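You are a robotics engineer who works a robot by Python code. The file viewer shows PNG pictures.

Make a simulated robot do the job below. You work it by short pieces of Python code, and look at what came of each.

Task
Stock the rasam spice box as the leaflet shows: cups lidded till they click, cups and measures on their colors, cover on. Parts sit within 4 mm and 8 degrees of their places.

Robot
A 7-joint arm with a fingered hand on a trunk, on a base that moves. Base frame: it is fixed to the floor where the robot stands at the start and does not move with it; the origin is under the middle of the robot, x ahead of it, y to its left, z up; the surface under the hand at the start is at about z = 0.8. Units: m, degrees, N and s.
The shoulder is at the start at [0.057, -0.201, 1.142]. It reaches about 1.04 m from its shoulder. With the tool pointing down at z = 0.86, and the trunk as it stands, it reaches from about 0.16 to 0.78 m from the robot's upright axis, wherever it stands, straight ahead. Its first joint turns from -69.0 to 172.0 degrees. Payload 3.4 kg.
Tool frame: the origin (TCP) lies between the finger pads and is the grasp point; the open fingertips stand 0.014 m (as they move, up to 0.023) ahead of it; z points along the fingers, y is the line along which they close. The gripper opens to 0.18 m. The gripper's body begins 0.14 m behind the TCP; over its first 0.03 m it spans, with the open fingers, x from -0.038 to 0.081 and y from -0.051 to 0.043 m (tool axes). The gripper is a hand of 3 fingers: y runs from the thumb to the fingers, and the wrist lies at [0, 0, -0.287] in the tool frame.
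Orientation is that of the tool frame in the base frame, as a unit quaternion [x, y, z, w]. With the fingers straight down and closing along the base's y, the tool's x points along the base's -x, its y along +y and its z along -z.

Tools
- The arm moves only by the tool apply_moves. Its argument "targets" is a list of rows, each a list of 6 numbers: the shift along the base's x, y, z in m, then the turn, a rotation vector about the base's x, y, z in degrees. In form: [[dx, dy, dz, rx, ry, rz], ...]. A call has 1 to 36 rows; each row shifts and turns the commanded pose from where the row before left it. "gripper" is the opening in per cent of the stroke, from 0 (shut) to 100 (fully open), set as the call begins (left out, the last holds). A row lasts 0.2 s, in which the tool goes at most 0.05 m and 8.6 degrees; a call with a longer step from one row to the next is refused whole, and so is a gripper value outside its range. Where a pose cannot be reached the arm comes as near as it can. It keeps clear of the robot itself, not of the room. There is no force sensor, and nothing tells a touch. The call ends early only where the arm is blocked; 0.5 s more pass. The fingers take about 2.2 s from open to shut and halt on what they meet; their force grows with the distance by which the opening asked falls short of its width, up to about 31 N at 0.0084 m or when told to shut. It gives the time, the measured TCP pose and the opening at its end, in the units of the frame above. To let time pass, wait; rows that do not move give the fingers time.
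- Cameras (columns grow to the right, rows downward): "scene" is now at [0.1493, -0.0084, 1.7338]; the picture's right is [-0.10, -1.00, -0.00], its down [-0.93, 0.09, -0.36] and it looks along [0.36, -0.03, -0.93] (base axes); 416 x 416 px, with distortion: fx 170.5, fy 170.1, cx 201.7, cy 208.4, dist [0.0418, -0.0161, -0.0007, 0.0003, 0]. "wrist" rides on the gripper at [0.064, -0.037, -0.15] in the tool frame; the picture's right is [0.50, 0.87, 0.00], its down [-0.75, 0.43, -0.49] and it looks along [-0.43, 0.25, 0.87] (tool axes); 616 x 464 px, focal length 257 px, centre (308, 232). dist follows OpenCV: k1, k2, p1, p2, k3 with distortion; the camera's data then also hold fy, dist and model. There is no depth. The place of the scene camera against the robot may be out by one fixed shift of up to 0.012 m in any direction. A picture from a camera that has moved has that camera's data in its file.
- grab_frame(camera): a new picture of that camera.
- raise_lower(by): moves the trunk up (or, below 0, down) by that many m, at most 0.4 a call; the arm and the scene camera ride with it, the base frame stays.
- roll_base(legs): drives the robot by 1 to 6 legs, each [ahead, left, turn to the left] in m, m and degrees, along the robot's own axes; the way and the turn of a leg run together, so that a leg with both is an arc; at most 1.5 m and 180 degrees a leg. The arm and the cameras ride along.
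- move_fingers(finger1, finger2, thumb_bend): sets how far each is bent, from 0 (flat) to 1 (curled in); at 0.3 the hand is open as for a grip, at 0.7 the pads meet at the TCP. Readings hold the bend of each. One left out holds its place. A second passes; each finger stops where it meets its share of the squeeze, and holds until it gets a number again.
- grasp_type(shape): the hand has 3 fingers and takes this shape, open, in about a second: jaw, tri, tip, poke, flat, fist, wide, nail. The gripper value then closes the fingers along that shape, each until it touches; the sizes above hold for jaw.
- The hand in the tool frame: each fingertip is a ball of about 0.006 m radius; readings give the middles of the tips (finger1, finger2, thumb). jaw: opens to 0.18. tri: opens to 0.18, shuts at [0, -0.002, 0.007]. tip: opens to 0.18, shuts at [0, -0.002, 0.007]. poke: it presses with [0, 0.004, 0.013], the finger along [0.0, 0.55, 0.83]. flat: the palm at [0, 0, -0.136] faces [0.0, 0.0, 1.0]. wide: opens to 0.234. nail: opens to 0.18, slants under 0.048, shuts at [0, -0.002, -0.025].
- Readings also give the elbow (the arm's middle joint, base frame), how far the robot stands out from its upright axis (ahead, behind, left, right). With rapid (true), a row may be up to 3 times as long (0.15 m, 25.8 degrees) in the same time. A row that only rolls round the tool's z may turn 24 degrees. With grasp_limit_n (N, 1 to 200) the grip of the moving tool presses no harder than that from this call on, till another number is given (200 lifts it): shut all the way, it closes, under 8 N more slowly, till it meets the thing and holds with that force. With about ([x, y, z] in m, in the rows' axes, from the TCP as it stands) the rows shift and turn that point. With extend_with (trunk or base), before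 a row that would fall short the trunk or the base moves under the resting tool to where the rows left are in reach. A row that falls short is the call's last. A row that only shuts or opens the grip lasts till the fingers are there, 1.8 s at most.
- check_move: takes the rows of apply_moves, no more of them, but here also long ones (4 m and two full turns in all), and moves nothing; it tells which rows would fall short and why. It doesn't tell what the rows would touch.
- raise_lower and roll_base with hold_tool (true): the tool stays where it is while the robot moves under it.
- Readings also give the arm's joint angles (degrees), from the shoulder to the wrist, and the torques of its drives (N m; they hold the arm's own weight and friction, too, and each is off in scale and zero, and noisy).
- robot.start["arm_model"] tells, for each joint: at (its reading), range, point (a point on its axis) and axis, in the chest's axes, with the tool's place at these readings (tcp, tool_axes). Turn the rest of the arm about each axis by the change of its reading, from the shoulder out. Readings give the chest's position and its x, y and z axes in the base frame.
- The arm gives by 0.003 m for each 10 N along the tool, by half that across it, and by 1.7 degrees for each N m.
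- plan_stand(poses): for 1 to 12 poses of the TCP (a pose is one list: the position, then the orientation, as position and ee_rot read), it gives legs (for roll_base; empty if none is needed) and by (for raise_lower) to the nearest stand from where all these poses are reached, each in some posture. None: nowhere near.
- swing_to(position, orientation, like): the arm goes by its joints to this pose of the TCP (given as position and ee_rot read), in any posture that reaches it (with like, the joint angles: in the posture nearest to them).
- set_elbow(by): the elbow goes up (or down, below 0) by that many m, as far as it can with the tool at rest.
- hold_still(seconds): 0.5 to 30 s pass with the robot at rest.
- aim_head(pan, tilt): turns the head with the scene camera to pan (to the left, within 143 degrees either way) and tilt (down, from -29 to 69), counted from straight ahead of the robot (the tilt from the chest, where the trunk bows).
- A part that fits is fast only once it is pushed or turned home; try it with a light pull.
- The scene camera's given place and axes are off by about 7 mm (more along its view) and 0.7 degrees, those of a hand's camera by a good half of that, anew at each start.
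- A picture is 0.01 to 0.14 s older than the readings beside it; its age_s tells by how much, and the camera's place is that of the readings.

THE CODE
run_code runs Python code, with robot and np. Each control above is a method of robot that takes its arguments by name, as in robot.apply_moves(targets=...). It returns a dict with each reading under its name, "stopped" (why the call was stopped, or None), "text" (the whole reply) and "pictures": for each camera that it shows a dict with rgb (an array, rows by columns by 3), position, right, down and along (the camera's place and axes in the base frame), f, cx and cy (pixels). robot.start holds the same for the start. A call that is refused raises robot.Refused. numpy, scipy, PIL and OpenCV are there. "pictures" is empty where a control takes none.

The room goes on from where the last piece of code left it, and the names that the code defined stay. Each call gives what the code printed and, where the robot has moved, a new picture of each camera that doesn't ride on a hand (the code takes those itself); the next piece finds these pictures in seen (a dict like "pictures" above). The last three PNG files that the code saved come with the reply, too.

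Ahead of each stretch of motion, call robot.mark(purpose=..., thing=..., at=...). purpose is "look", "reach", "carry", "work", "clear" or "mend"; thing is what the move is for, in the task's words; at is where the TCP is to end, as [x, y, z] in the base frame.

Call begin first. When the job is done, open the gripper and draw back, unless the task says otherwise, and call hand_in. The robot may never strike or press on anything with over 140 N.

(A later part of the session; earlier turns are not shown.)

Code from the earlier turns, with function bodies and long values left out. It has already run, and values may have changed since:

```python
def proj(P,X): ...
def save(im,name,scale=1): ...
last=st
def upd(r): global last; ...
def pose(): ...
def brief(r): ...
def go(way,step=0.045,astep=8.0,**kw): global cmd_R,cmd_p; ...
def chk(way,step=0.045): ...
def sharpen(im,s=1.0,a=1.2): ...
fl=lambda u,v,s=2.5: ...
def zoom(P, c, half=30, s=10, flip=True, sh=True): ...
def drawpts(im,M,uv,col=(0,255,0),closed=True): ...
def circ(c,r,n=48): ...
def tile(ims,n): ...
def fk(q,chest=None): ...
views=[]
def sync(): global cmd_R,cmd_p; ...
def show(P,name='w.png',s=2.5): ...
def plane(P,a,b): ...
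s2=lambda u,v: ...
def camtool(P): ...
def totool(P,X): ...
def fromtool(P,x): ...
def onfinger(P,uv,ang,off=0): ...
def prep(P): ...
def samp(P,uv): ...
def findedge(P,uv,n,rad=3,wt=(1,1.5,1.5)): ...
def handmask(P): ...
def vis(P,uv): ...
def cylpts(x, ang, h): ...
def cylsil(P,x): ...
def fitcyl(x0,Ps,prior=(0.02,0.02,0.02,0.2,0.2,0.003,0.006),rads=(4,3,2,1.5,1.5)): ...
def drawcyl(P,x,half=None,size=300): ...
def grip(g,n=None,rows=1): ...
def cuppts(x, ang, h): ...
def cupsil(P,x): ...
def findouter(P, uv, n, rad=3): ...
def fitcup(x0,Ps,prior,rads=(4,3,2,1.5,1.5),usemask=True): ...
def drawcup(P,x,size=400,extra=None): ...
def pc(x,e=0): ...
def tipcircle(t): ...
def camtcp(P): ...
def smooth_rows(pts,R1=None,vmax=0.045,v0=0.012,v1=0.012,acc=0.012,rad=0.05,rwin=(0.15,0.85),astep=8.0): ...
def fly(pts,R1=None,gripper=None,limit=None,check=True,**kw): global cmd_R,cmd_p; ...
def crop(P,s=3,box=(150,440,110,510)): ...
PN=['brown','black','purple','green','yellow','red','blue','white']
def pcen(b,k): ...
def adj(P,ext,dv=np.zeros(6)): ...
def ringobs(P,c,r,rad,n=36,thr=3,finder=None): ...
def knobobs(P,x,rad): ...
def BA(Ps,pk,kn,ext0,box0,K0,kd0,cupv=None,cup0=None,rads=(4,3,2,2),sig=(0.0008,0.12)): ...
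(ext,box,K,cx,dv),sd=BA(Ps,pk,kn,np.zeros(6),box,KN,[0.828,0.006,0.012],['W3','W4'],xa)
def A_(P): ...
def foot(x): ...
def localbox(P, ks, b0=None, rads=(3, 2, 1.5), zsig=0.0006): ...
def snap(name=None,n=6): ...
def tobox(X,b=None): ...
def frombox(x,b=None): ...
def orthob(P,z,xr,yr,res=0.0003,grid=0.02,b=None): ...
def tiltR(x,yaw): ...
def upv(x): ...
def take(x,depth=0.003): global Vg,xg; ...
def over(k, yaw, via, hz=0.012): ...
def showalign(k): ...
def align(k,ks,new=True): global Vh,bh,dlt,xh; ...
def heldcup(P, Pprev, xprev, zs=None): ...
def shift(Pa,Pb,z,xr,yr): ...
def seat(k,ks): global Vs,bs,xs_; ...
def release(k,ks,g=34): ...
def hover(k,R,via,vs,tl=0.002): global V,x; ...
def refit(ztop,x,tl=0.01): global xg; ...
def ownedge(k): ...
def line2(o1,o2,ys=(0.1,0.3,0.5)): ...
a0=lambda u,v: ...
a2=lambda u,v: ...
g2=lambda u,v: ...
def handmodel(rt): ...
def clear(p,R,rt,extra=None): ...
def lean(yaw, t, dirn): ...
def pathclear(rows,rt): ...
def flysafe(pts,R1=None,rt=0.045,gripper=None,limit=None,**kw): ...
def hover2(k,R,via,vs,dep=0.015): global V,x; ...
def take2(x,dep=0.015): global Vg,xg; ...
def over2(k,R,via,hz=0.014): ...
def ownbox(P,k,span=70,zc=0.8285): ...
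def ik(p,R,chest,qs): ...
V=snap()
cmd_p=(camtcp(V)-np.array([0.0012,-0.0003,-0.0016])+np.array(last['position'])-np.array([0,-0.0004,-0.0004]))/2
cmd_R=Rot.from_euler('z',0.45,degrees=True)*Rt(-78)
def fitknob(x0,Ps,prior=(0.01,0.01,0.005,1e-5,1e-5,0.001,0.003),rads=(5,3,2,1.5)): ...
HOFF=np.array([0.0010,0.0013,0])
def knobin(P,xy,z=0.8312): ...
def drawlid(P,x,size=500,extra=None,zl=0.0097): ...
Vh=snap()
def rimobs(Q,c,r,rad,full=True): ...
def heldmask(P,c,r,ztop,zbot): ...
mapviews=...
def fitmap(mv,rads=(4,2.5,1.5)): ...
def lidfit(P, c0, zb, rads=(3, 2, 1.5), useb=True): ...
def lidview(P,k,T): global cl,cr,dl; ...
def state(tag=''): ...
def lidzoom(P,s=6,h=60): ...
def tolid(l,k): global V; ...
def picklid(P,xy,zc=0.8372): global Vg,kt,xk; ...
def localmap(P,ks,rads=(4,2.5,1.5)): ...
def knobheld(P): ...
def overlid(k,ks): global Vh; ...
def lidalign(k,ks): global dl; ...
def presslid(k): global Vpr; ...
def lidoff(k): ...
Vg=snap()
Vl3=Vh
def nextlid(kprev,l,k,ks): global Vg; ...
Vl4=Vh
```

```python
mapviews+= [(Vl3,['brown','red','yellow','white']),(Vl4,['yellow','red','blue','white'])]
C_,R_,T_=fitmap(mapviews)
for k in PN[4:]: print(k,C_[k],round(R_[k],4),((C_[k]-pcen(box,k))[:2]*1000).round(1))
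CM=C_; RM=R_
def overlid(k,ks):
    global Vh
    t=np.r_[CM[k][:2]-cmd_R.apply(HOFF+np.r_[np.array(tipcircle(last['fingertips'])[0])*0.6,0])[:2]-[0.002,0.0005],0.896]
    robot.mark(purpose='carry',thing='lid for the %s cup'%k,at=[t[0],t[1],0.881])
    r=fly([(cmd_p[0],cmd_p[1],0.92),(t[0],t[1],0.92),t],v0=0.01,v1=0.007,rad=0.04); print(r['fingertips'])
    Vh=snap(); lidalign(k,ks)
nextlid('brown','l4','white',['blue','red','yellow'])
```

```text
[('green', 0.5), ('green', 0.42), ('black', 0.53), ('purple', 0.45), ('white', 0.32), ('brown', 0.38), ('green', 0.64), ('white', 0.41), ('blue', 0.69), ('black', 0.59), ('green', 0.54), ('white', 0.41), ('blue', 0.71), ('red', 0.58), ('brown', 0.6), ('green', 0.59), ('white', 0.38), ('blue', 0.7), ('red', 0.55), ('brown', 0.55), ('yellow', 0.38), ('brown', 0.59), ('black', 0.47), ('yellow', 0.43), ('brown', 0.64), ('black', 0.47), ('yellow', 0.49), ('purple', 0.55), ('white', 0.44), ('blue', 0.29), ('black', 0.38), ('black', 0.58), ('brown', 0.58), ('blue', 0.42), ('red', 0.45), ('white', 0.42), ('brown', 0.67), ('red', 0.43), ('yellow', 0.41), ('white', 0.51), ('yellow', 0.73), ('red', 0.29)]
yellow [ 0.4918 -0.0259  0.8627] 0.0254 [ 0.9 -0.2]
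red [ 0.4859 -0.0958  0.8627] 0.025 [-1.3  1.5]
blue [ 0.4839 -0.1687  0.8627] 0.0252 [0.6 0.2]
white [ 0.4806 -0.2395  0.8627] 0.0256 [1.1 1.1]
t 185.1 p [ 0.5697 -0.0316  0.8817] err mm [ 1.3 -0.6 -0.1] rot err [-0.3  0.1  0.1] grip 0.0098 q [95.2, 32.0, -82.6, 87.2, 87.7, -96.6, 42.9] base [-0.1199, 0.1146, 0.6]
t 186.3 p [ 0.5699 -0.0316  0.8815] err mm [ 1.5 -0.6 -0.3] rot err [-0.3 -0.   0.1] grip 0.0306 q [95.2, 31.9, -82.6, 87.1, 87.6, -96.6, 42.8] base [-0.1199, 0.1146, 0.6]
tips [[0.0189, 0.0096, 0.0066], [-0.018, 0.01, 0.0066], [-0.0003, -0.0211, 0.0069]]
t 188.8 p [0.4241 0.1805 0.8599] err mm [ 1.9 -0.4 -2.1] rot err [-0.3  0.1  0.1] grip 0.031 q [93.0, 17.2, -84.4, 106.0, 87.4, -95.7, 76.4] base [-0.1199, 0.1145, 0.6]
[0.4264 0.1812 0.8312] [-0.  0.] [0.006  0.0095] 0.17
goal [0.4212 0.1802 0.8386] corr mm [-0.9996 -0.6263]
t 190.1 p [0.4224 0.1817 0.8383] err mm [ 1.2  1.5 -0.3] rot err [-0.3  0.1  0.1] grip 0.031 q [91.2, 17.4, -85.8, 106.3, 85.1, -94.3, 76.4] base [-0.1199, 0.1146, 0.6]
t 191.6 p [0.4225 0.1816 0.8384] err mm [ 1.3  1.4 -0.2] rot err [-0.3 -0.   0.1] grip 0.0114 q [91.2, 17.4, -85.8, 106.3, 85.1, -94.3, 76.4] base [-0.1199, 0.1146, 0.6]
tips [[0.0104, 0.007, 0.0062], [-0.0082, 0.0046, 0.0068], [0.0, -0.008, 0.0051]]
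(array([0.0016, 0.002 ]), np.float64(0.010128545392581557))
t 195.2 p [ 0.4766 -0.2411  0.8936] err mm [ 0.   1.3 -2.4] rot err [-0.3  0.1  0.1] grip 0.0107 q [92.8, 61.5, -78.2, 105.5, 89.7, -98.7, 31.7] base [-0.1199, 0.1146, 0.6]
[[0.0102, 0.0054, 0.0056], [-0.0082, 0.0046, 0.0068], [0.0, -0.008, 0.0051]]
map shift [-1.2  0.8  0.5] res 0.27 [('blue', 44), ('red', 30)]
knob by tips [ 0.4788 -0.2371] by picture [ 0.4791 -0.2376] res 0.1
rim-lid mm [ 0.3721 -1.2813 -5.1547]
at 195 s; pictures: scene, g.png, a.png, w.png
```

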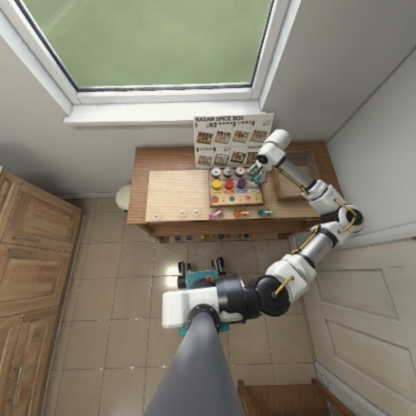

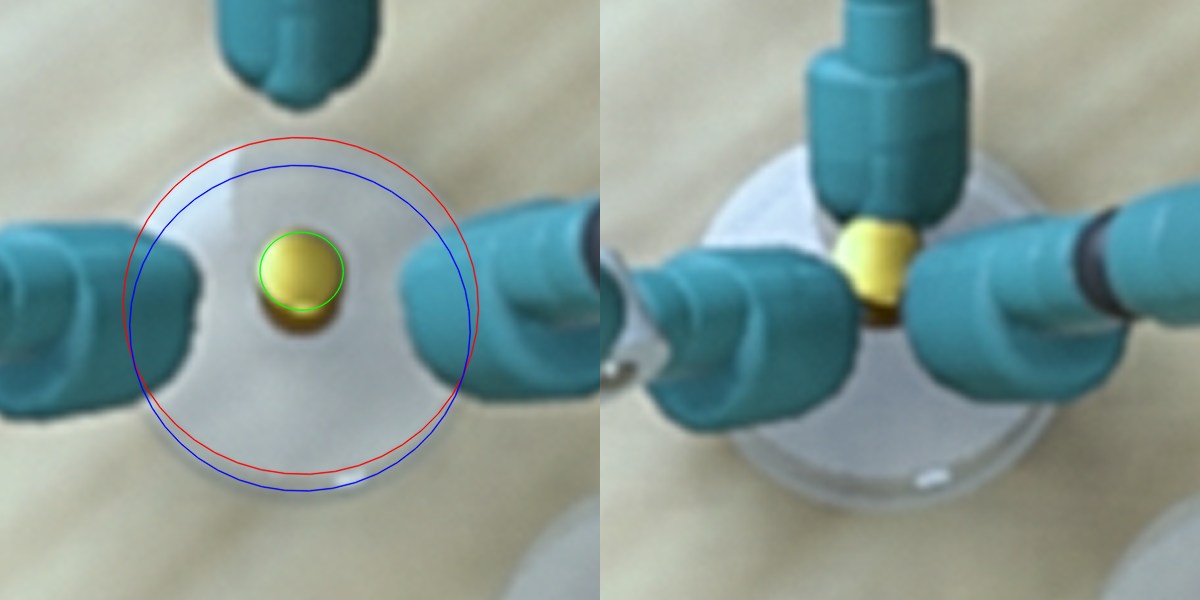

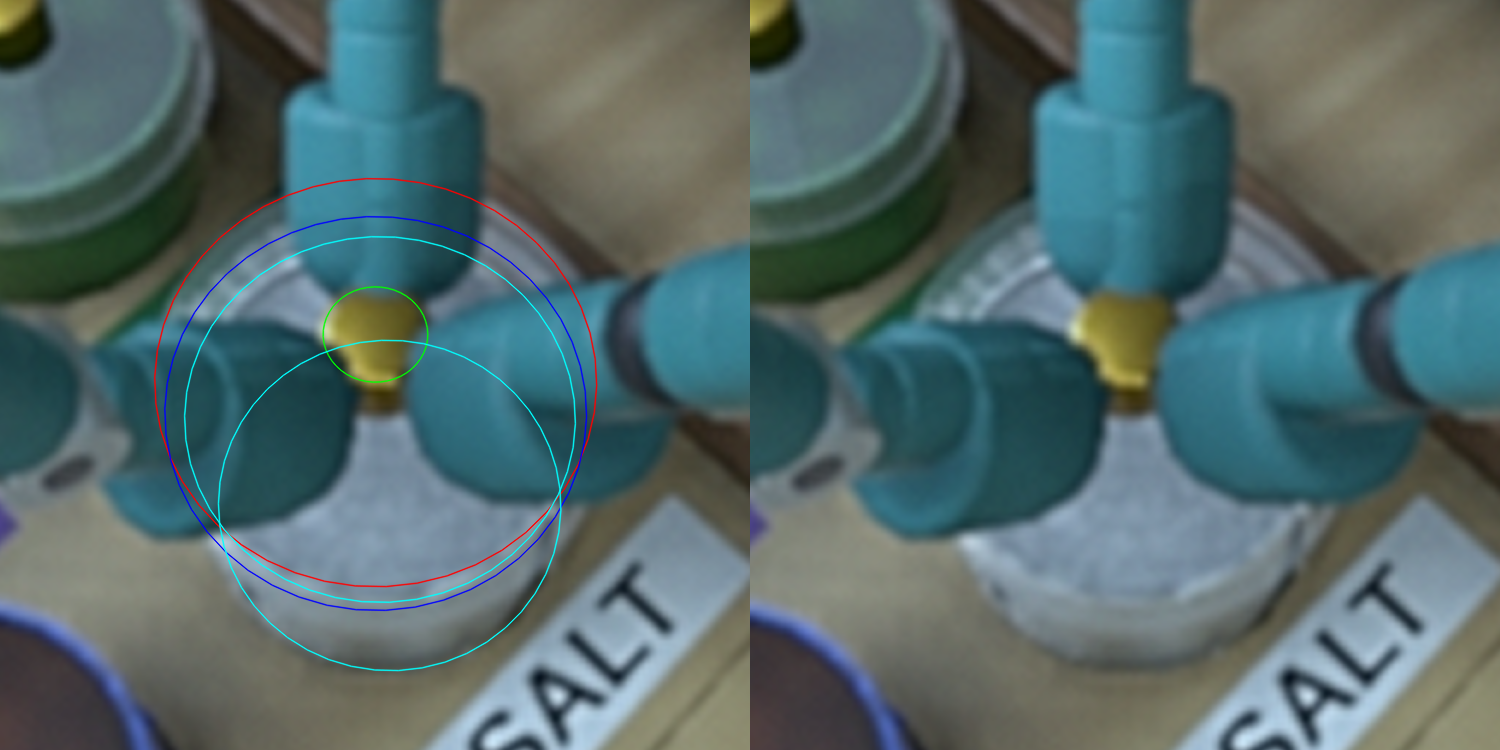

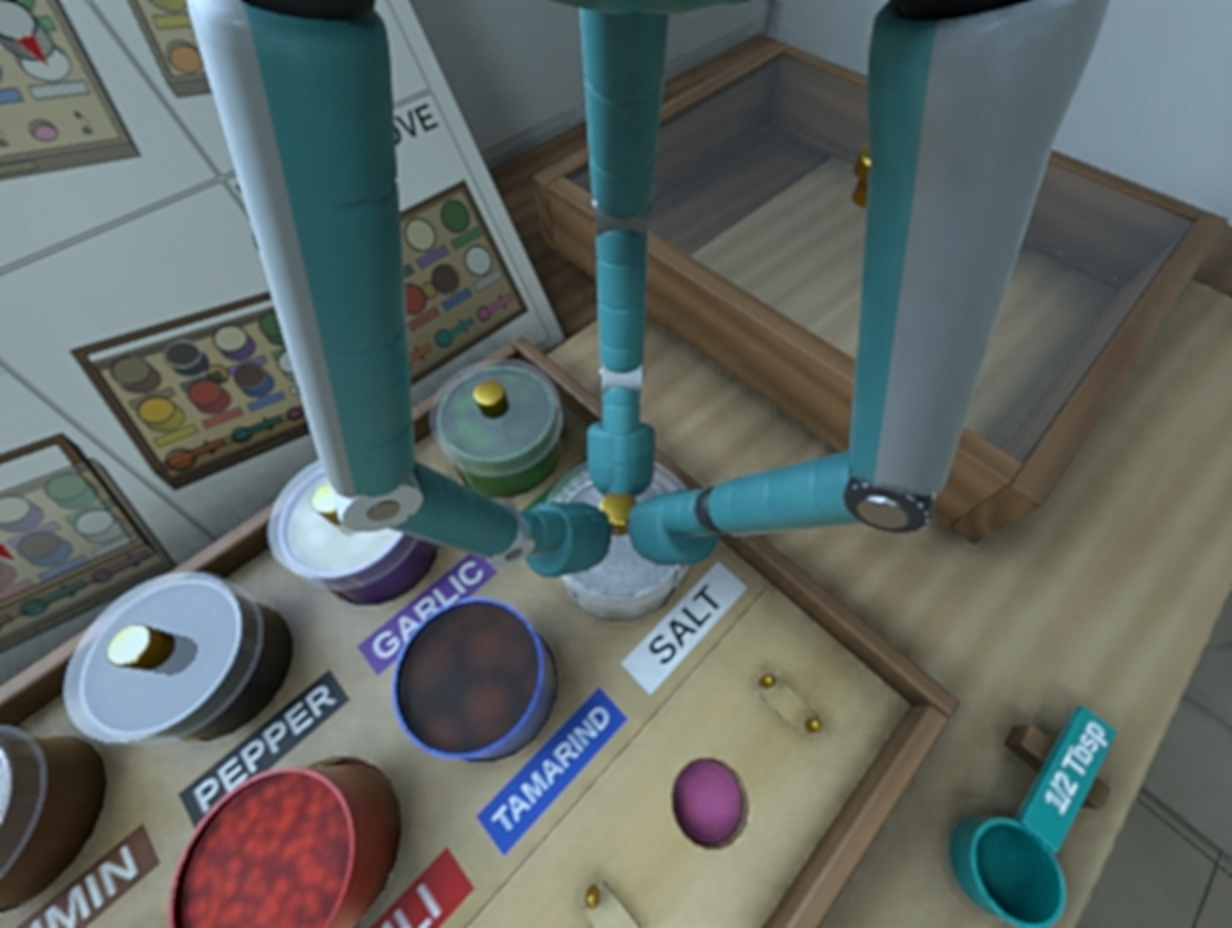

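```python
Vl5=Vh
presslid('white')
```

```text
t 196.5 p [ 0.4771 -0.242   0.88  ] err mm [ 0.2  1.7 -0.5] rot err [-0.3 -0.   0.1] grip 0.0111 q [91.5, 61.7, -78.5, 105.5, 88.6, -97.3, 31.3] base [-0.1199, 0.1146, 0.6]
on cmd z 0.8805 read z 0.8800 fk z 0.8840 tq [15.99, 0.57, 7.4, -2.63, -0.86, -0.22, -0.25] tips [[0.0102, 0.0054, 0.0056], [-0.0074, 0.0056, 0.0061], [0.0003, -0.0094, 0.006]]
t 197.2 p [ 0.4773 -0.2419  0.8796] err mm [0.4 1.8 6.1] rot err [-0.4 -0.3  0.2] grip 0.0115 q [91.2, 61.7, -78.4, 105.4, 88.3, -97.0, 31.2] base [-0.1199, 0.1146, 0.6]
press cmd z 0.8735 read z 0.8796 fk z 0.8835 tq [10.76, -0.83, 4.15, -3.06, -0.18, 0.31, -0.33] tips [[0.0102, 0.0054, 0.0056], [-0.0074, 0.0056, 0.0061], [0.0003, -0.0094, 0.006]]
t 198.2 p [ 0.4787 -0.2436  0.8858] err mm [ 1.8  0.1 -1.2] rot err [-0.1  0.1  0.1] grip 0.0114 q [91.8, 61.5, -77.9, 105.2, 89.0, -98.1, 31.3] base [-0.1199, 0.1145, 0.6]
pull cmd z 0.8870 read z 0.8858 fk z 0.8896 tq [18.19, -0.98, 9.59, -3.17, -0.96, -0.1, -0.27] tips [[0.0102, 0.0054, 0.0056], [-0.0074, 0.0056, 0.0061], [0.0003, -0.0094, 0.006]]
at 198 s; pictures: scene, a.png
```

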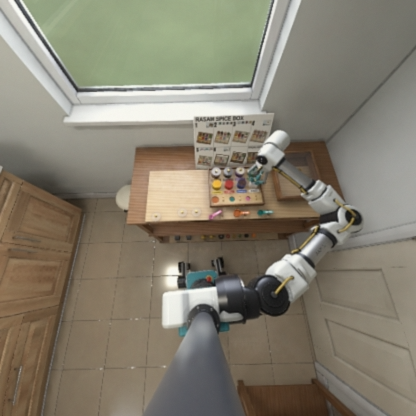

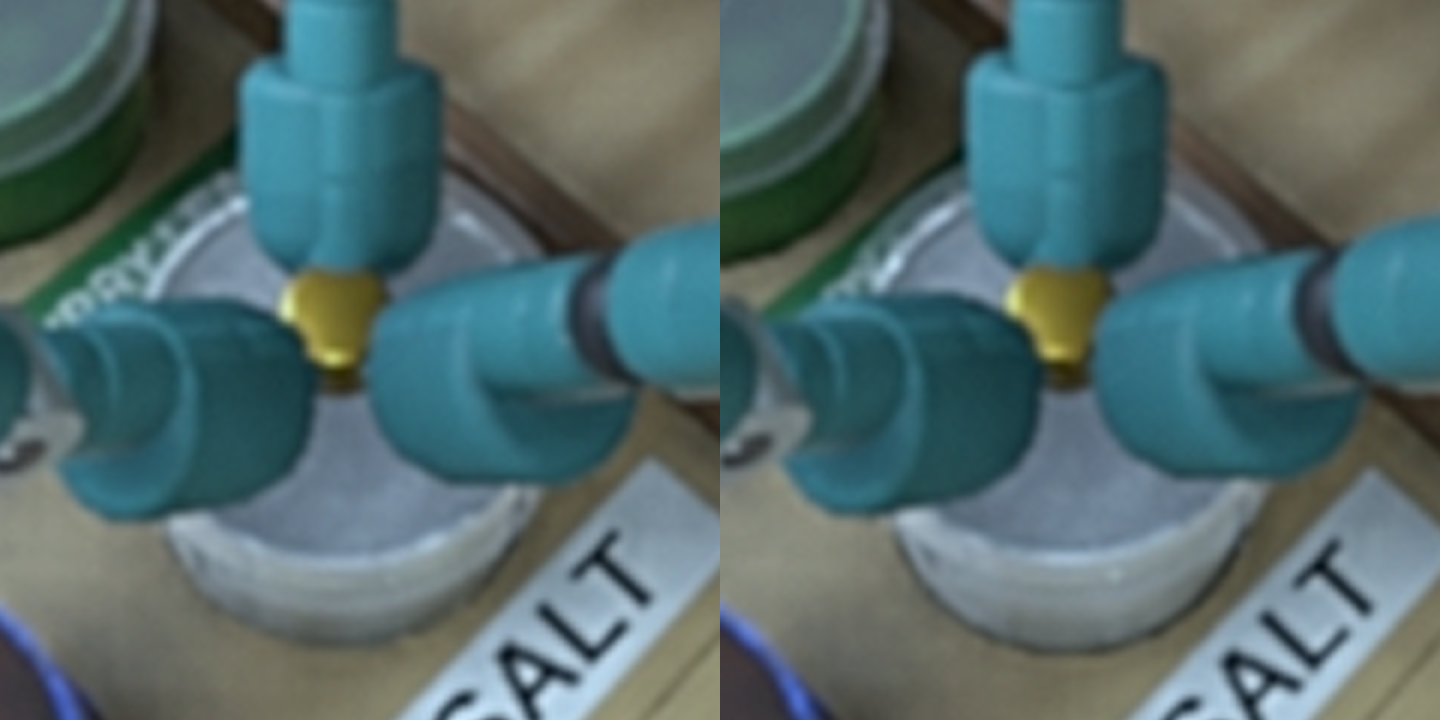

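```python
nextlid('white','l7','blue',['red','yellow'])
```

```text
t 198.9 p [ 0.4782 -0.2435  0.8811] err mm [ 1.3  0.2 -0.7] rot err [-0.3  0.1  0.1] grip 0.0113 q [91.3, 61.4, -78.1, 105.2, 88.6, -97.7, 31.2] base [-0.1199, 0.1146, 0.6]
t 200.1 p [ 0.478  -0.2434  0.8815] err mm [ 1.1  0.3 -0.3] rot err [-0.3  0.1  0.1] grip 0.0311 q [91.3, 61.4, -78.1, 105.1, 88.6, -97.7, 31.2] base [-0.1199, 0.1146, 0.6]
tips [[0.0183, 0.0104, 0.0068], [-0.0179, 0.0102, 0.0077], [-0.0003, -0.0205, 0.0067]]
t 203.4 p [0.3446 0.1074 0.8617] err mm [ 1.9  1.4 -0.3] rot err [-0.3  0.1  0.1] grip 0.0306 q [92.3, 30.4, -83.4, 127.5, 89.1, -96.3, 84.8] base [-0.1199, 0.1145, 0.6]
[0.3449 0.1072 0.8312] [ 0. -0.] [0.0058 0.0095] 0.18
goal [0.3415 0.1046 0.8386] corr mm [-1.2794 -1.4345]
t 204.4 p [0.3422 0.1065 0.8395] err mm [0.7 1.9 0.9] rot err [-0.3  0.1  0.1] grip 0.0306 q [90.2, 30.7, -85.1, 128.0, 86.0, -95.2, 84.8] base [-0.1199, 0.1146, 0.6]
t 205.8 p [0.342  0.1066 0.8394] err mm [0.5 2.  0.8] rot err [-0.3  0.1  0.1] grip 0.0087 q [90.2, 30.7, -85.1, 128.0, 86.0, -95.2, 84.8] base [-0.1199, 0.1146, 0.6]
tips [[0.0103, 0.0058, 0.0062], [-0.0079, 0.0042, 0.0065], [0.0003, -0.0069, 0.0065]]
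(array([0.0014, 0.0025]), np.float64(0.009472047977450387))
t 208.8 p [ 0.4805 -0.1724  0.8962] err mm [ 0.9 -0.8  0.2] rot err [-0.3  0.1  0.1] grip 0.0087 q [93.4, 55.3, -78.6, 107.5, 90.1, -99.0, 39.9] base [-0.1199, 0.1146, 0.6]
[[0.0103, 0.0058, 0.0062], [-0.0081, 0.0058, 0.0069], [0.0003, -0.0069, 0.0065]]
map shift [0.3 0.2 0.1] res 0.35 [('red', 47), ('yellow', 30)]
knob by tips [ 0.4869 -0.1684] by picture [ 0.4863 -0.1679] res 0.14
rim-lid mm [-2.2456 -0.4839 -6.8964]
at 209 s; pictures: scene, g.png, a.png, w.png
```

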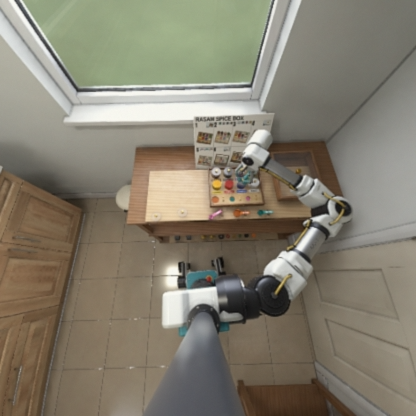

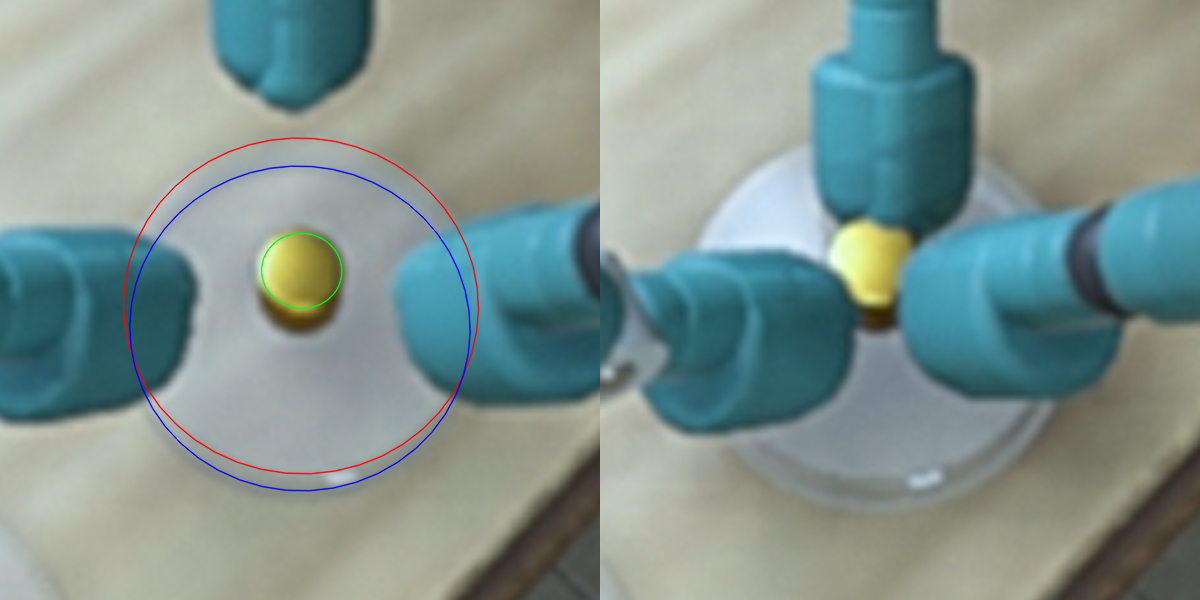

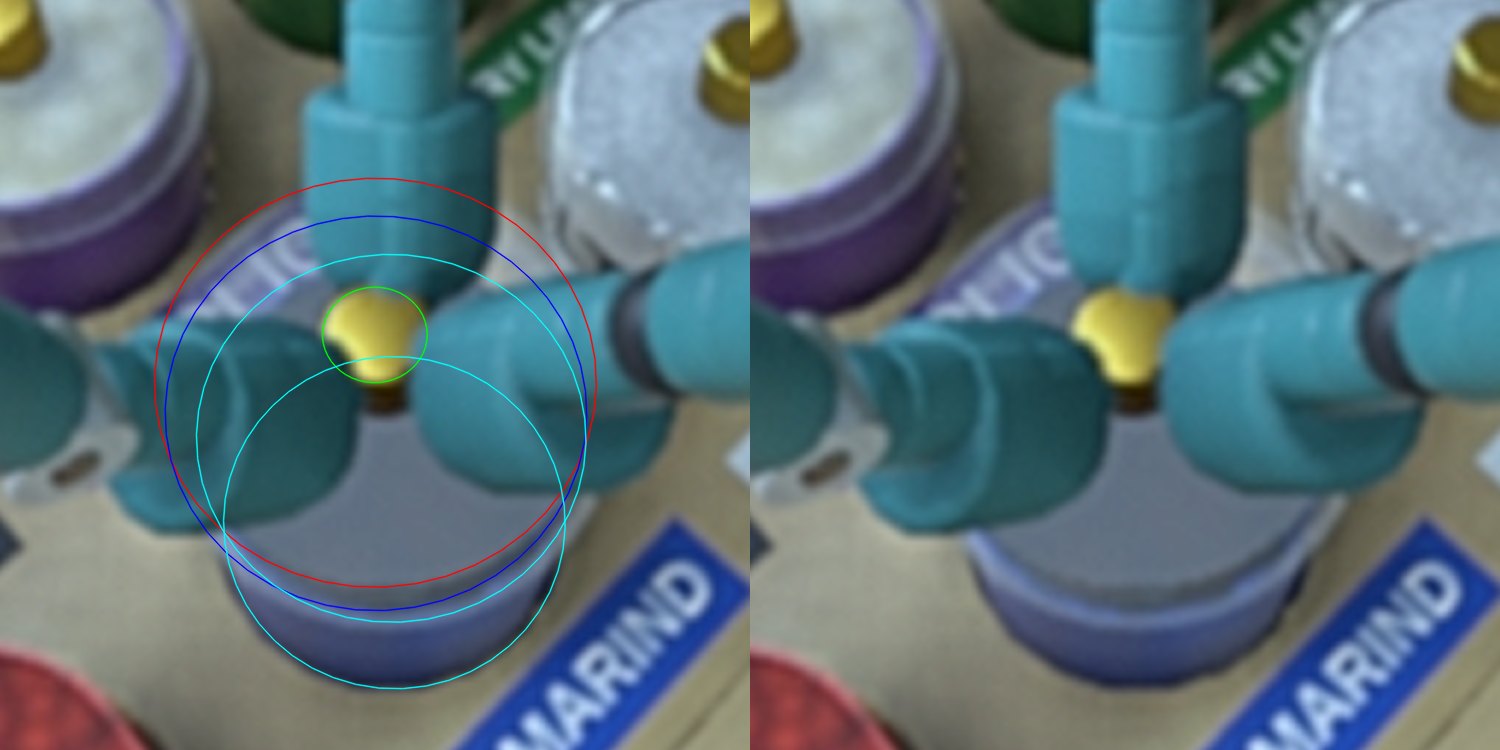

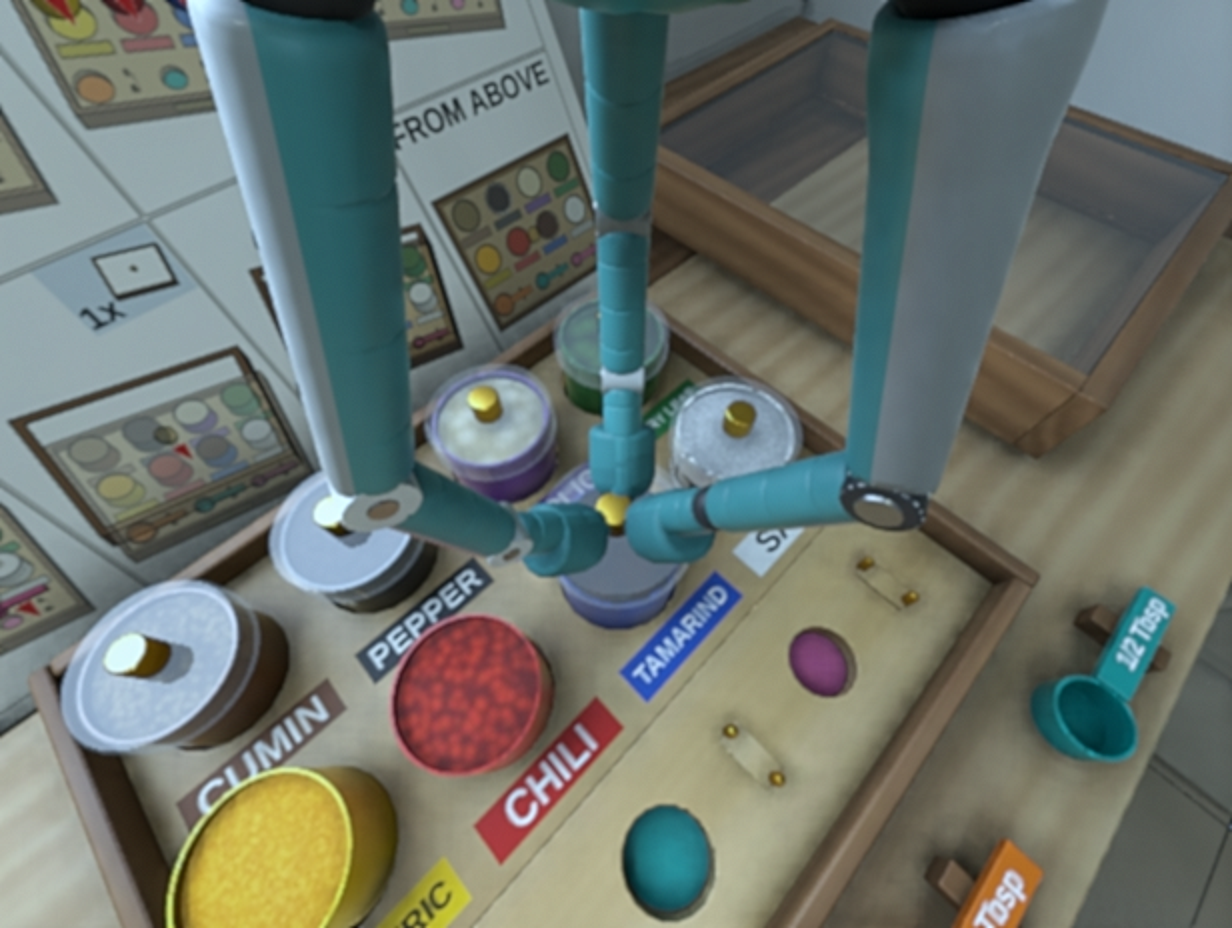

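```python
Vl6=Vh
dl[:2]=[-0.0018,-0.0001]
presslid('blue')
```

```text
t 210.0 p [ 0.4793 -0.1716  0.8808] err mm [1.5 0.1 0.3] rot err [-0.3  0.1  0.1] grip 0.0101 q [91.9, 55.8, -79.0, 108.3, 88.9, -97.7, 40.1] base [-0.12, 0.1146, 0.6]
on cmd z 0.8805 read z 0.8808 fk z 0.8839 tq [17.37, -1.06, 8.43, -3.08, -0.92, 0.11, -0.31] tips [[0.0103, 0.0058, 0.0062], [-0.0072, 0.0048, 0.006], [0.0, -0.0077, 0.0064]]
t 210.8 p [ 0.4789 -0.1723  0.8814] err mm [ 1.1 -0.6  7.9] rot err [-0.4 -0.3  0.1] grip 0.0109 q [91.6, 55.7, -79.0, 108.2, 88.4, -97.3, 40.0] base [-0.1198, 0.1146, 0.6]
press cmd z 0.8735 read z 0.8814 fk z 0.8839 tq [10.82, -3.05, 2.78, -3.75, 0.11, 0.72, -0.23] tips [[0.0098, 0.0059, 0.0059], [-0.0082, 0.0036, 0.006], [0.0, -0.0077, 0.0064]]
t 211.8 p [ 0.4795 -0.1709  0.8853] err mm [ 1.7  0.8 -1.7] rot err [-0.3  0.1  0.2] grip 0.0108 q [92.1, 55.6, -78.5, 108.1, 89.2, -98.3, 40.1] base [-0.1199, 0.1145, 0.6]
pull cmd z 0.8870 read z 0.8853 fk z 0.8897 tq [20.01, -1.17, 9.56, -3.55, -0.98, -0.15, -0.3] tips [[0.0098, 0.0059, 0.0059], [-0.008, 0.0046, 0.0071], [0.0, -0.0077, 0.0064]]
at 212 s; pictures: scene, a.png
```

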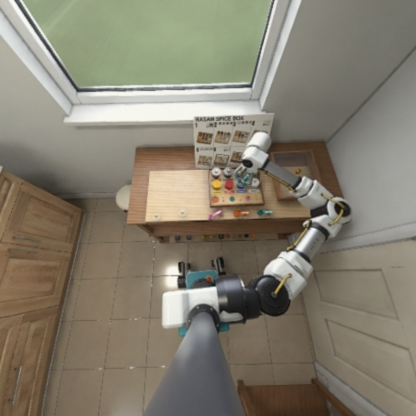

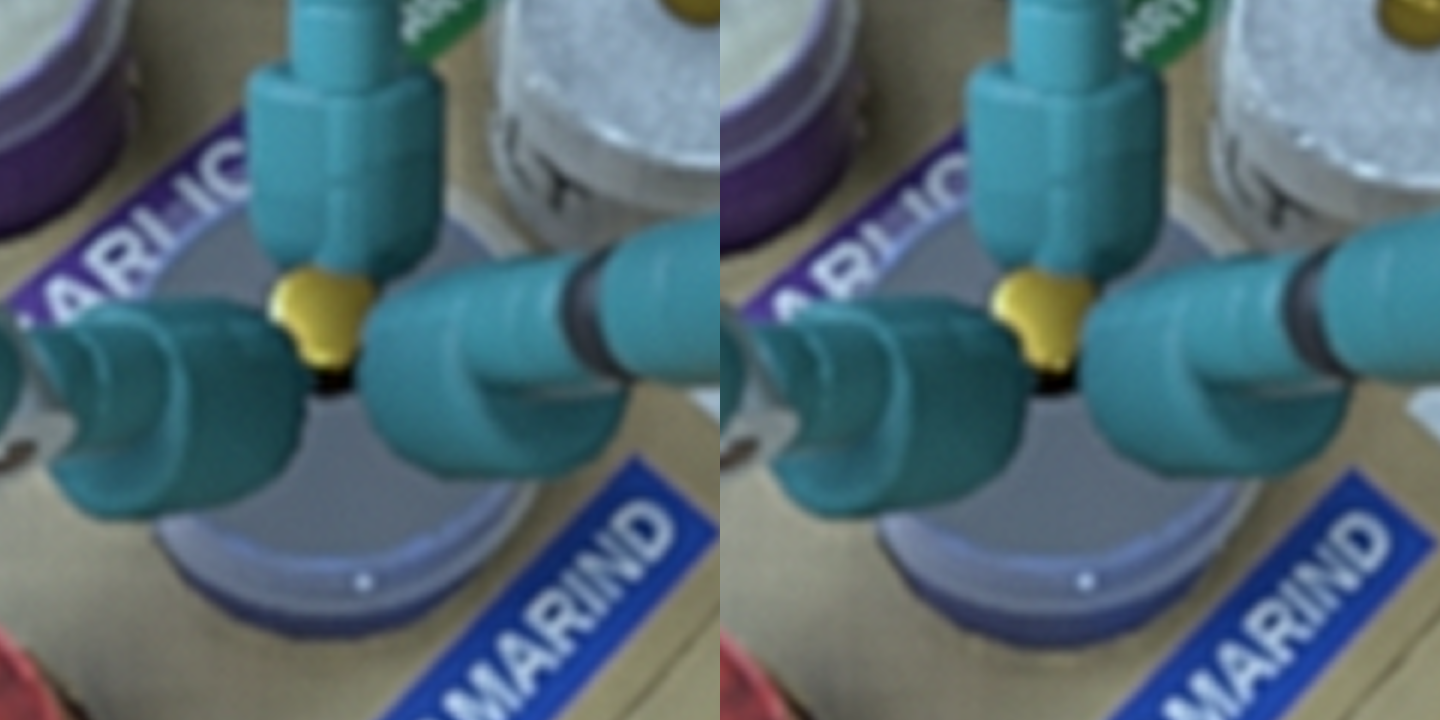

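```python
mapviews+= [(Vl5,['blue','red']),(Vl6,['yellow','red'])]
C_,R_,T_=fitmap(mapviews)
for k in PN[4:]: print(k,C_[k],round(R_[k],4),((C_[k]-pcen(box,k))[:2]*1000).round(1))
CM=C_; RM=R_
nextlid('blue','l6','red',['yellow'])
```

```text
[('green', 0.48), ('green', 0.42), ('black', 0.52), ('purple', 0.45), ('white', 0.32), ('brown', 0.38), ('green', 0.64), ('white', 0.4), ('blue', 0.61), ('black', 0.59), ('green', 0.54), ('white', 0.41), ('blue', 0.72), ('red', 0.57), ('brown', 0.6), ('green', 0.57), ('white', 0.41), ('blue', 0.7), ('red', 0.54), ('brown', 0.57), ('yellow', 0.39), ('brown', 0.58), ('black', 0.47), ('yellow', 0.43), ('brown', 0.65), ('black', 0.46), ('yellow', 0.5), ('purple', 0.55), ('white', 0.44), ('blue', 0.34), ('black', 0.37), ('black', 0.62), ('brown', 0.59), ('blue', 0.4), ('red', 0.52), ('white', 0.41), ('brown', 0.64), ('red', 0.39), ('yellow', 0.38), ('white', 0.51), ('yellow', 0.69), ('red', 0.25), ('blue', 0.46), ('white', 0.44), ('blue', 0.22), ('red', 0.6)]
yellow [ 0.4919 -0.0257  0.8628] 0.0253 [ 0.9 -0.1]
red [ 0.4858 -0.0958  0.8628] 0.025 [-1.3  1.5]
blue [ 0.4838 -0.1685  0.8628] 0.0253 [0.4 0.4]
white [ 0.4805 -0.2394  0.8628] 0.0256 [1.  1.2]
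t 212.5 p [ 0.4792 -0.1705  0.8825] err mm [1.4 1.2 0.7] rot err [-0.3  0.1  0.2] grip 0.0096 q [91.7, 55.6, -78.6, 108.3, 88.8, -97.9, 40.2] base [-0.1199, 0.1146, 0.6]
t 214.2 p [ 0.4794 -0.1702  0.883 ] err mm [1.6 1.5 1.2] rot err [-0.3  0.1  0.2] grip 0.0309 q [91.7, 55.6, -78.6, 108.3, 88.8, -97.9, 40.2] base [-0.1199, 0.1146, 0.6]
tips [[0.0198, 0.0105, 0.0067], [-0.0199, 0.011, 0.0081], [0.0004, -0.0228, 0.0076]]
t 217.6 p [0.348  0.1866 0.8616] err mm [ 0.5  1.  -0.4] rot err [-0.3  0.1  0.2] grip 0.0313 q [92.8, 18.5, -84.6, 119.2, 88.4, -95.9, 88.3] base [-0.1199, 0.1145, 0.6]
[0.3503 0.1863 0.8312] [-0.  0.] [0.0058 0.0095] 0.07
goal [0.3482 0.1848 0.8386] corr mm [ 0.7132 -0.8317]
t 218.5 p [0.35   0.1851 0.8381] err mm [ 1.8  0.3 -0.5] rot err [-0.3  0.2  0.2] grip 0.0313 q [91.0, 18.6, -86.3, 118.8, 85.7, -94.7, 87.7] base [-0.1199, 0.1146, 0.6]
t 220.0 p [0.3496 0.185  0.838 ] err mm [ 1.4  0.2 -0.6] rot err [-0.4  0.2  0.2] grip 0.0106 q [91.0, 18.7, -86.4, 118.9, 85.6, -94.7, 87.8] base [-0.1199, 0.1146, 0.6]
tips [[0.0079, 0.0046, 0.0075], [-0.0089, 0.0059, 0.0072], [0.0, -0.0089, 0.0057]]
(array([-0.0009,  0.0007]), np.float64(0.009599989493219024))
t 223.2 p [ 0.4833 -0.0983  0.8951] err mm [ 1.  -1.2 -0.9] rot err [-0.4  0.2  0.2] grip 0.0104 q [93.5, 47.9, -78.6, 108.4, 90.1, -99.5, 48.2] base [-0.1199, 0.1146, 0.6]
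[[0.0079, 0.0046, 0.0075], [-0.0099, 0.0057, 0.0064], [0.0003, -0.0097, 0.0063]]
map shift [ 0.5 -0.5 -0.1] res 0.22 [('yellow', 47)]
knob by tips [ 0.4869 -0.0975] by picture [ 0.4871 -0.0975] res 0.12
rim-lid mm [-0.6591  1.2923 -7.1167]
at 223 s; pictures: scene, g.png, a.png, w.png
```

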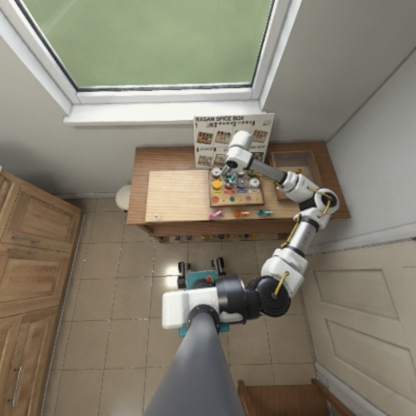

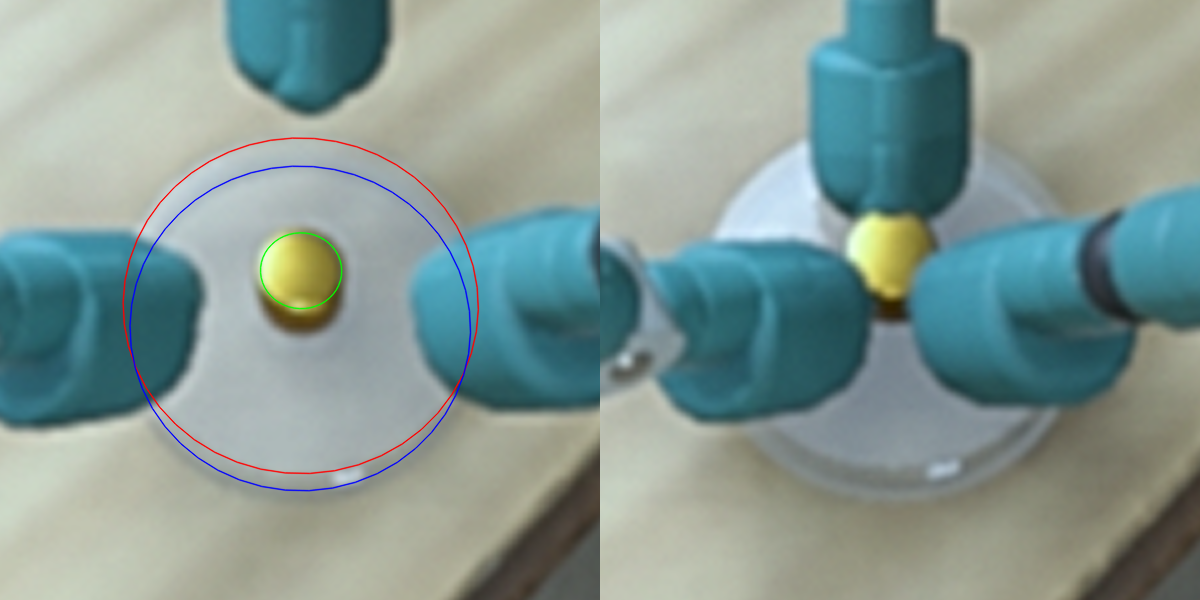

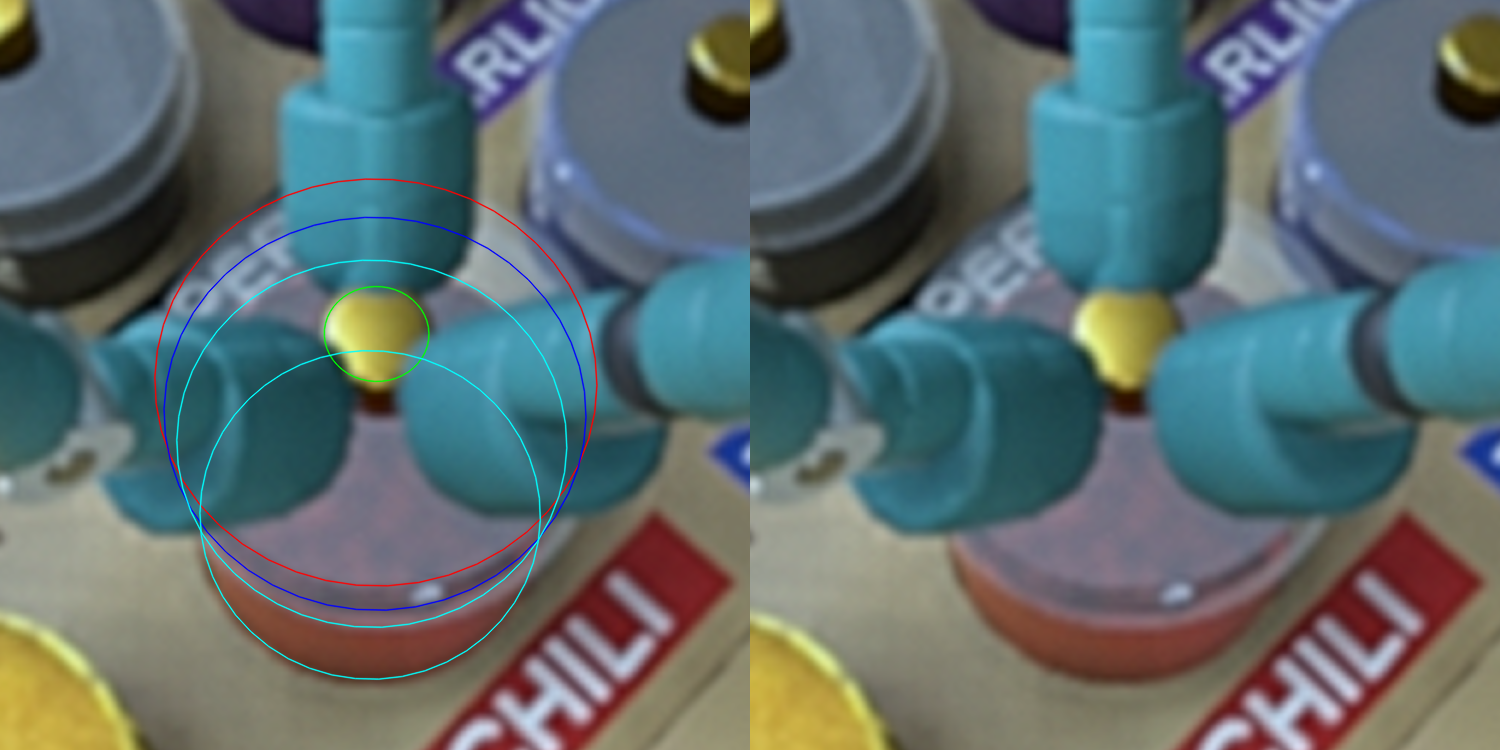

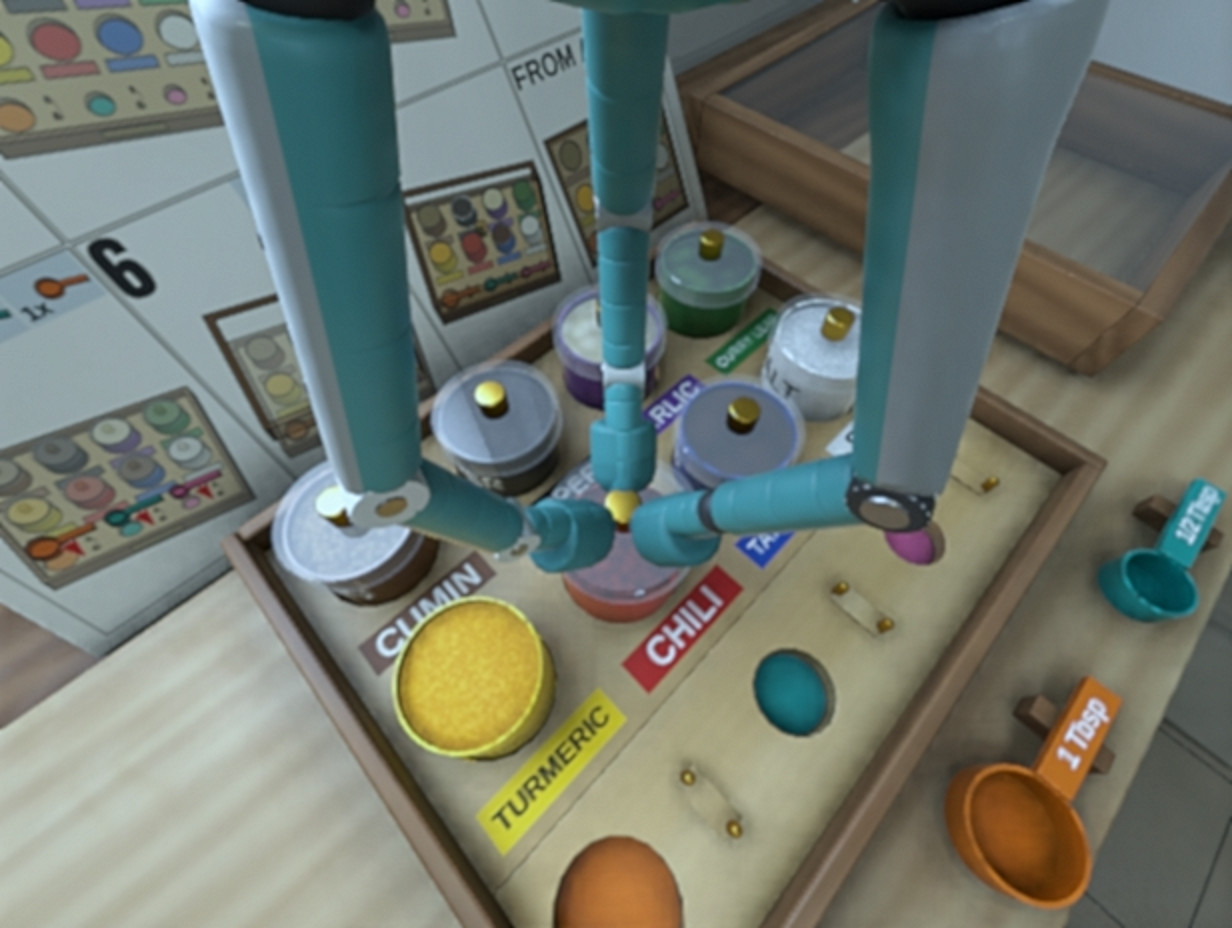

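```python
Vl7=Vh
presslid('red')
```

```text
t 224.6 p [ 0.4829 -0.095   0.8808] err mm [1.3 0.8 0.3] rot err [-0.3 -0.   0.2] grip 0.0094 q [92.2, 47.9, -79.0, 108.8, 88.7, -98.3, 48.4] base [-0.1199, 0.1145, 0.6]
on cmd z 0.8805 read z 0.8808 fk z 0.8852 tq [17.88, -2.62, 7.5, -3.01, -0.53, 0.1, -0.3] tips [[0.0079, 0.0046, 0.0075], [-0.01, 0.0056, 0.0053], [-0.0002, -0.0087, 0.0069]]
t 225.4 p [ 0.4836 -0.0959  0.881 ] err mm [ 2.  -0.1  7.5] rot err [-0.3 -0.4  0.2] grip 0.0101 q [93.2, 48.1, -80.4, 108.9, 89.0, -97.4, 48.4] base [-0.1198, 0.1146, 0.6]
press cmd z 0.8735 read z 0.8810 fk z 0.8840 tq [11.03, -0.86, 2.43, -3.3, 0.58, 0.15, -0.31] tips [[0.0066, 0.0046, 0.0055], [-0.01, 0.0056, 0.0053], [-0.0005, -0.0092, 0.0058]]
t 226.5 p [ 0.4836 -0.0963  0.8848] err mm [ 2.  -0.5 -2.2] rot err [-0.2  0.1  0.1] grip 0.0094 q [93.7, 48.0, -80.0, 108.9, 89.7, -98.1, 48.5] base [-0.1199, 0.1146, 0.6]
pull cmd z 0.8870 read z 0.8848 fk z 0.8877 tq [20.71, -2.12, 9.57, -3.03, -1.07, -0.19, -0.32] tips [[0.008, 0.0058, 0.0071], [-0.0094, 0.0057, 0.0059], [0.0002, -0.0083, 0.007]]
at 227 s; pictures: scene, a.png
```

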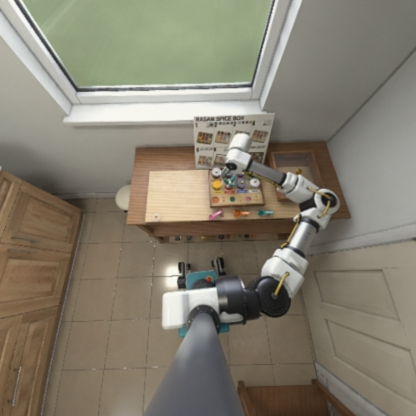

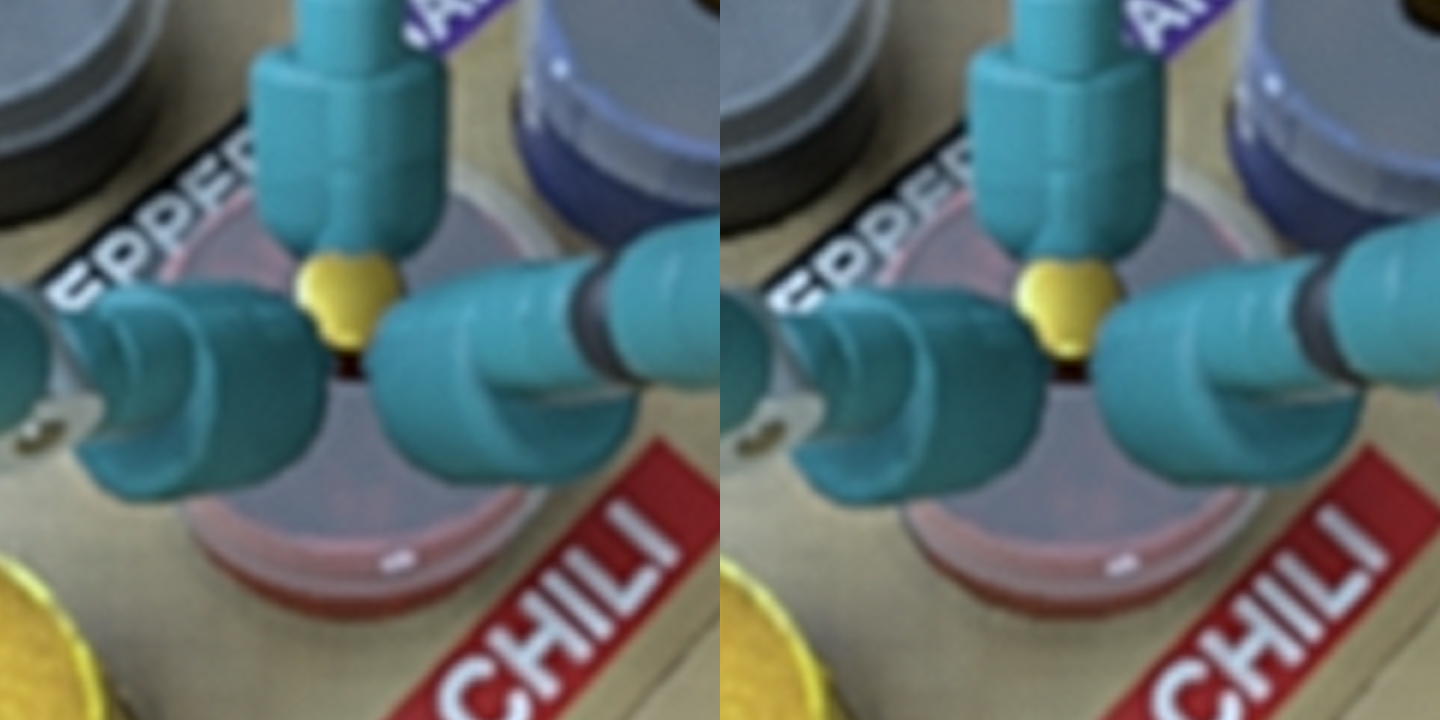

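```python
from scipy.optimize import minimize
def followed(Pa,Pb):
    Q=A_(Pa); c0,c,z=knobheld(Pa); d=Q['position'][:2]-c; a0=np.arctan2(d[1],d[0]); zr=z-0.0115
    def reg(pts):
        va=samp(Pa,pts)[:,1:]; va=va-va.mean(0)
        def cost(d):
            vb=samp(Pb,pts+d)[:,1:]; vb=vb-vb.mean(0); return -(va*vb).sum()/np.sqrt((va**2).sum()*(vb**2).sum())
        g=min((cost(np.array([0,j])),j) for j in np.arange(-6,6.1,0.25)); return g[1],round(-g[0],2)
    out={}
    for nm,angs in {'far':np.r_[np.arange(118,146,2),-np.arange(118,146,2)],'near':np.arange(-25,25,2)}.items():
        A=a0+np.radians(angs); pts=np.vstack([proj(Q,np.r_[c,zr]+r*np.c_[np.cos(A),np.sin(A),0*A]) for r in np.arange(0.020,0.0262,0.0005)]); out[nm]=reg(pts)
        X=np.r_[c,zr]+0.024*np.c_[np.cos(A),np.sin(A),0*A]; out[nm+' if left behind 4 mm']=round(float((proj(Q,X-[0,0,0.004])-proj(Q,X))[:,1].mean()),1)
    A=np.linspace(0,6.28,30); out['knob']=reg(np.vstack([proj(Q,np.r_[c,z]+r*np.c_[np.cos(A),np.sin(A),0*A]) for r in np.arange(0.003,0.008,0.001)]))
    print(out)
followed(views[-2],views[-1])
```

```text
knob by tips [ 0.4862 -0.0954] by picture [ 0.4867 -0.0951] res 0.17
{'far': (np.float64(-0.5), np.float32(0.97)), 'far if left behind 4 mm': -2.5, 'near': (np.float64(-1.0), np.float32(0.99)), 'near if left behind 4 mm': -1.8, 'knob': (np.float64(-1.5), np.float32(0.99))}
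at 227 s; pictures: none, as the robot has not moved
```

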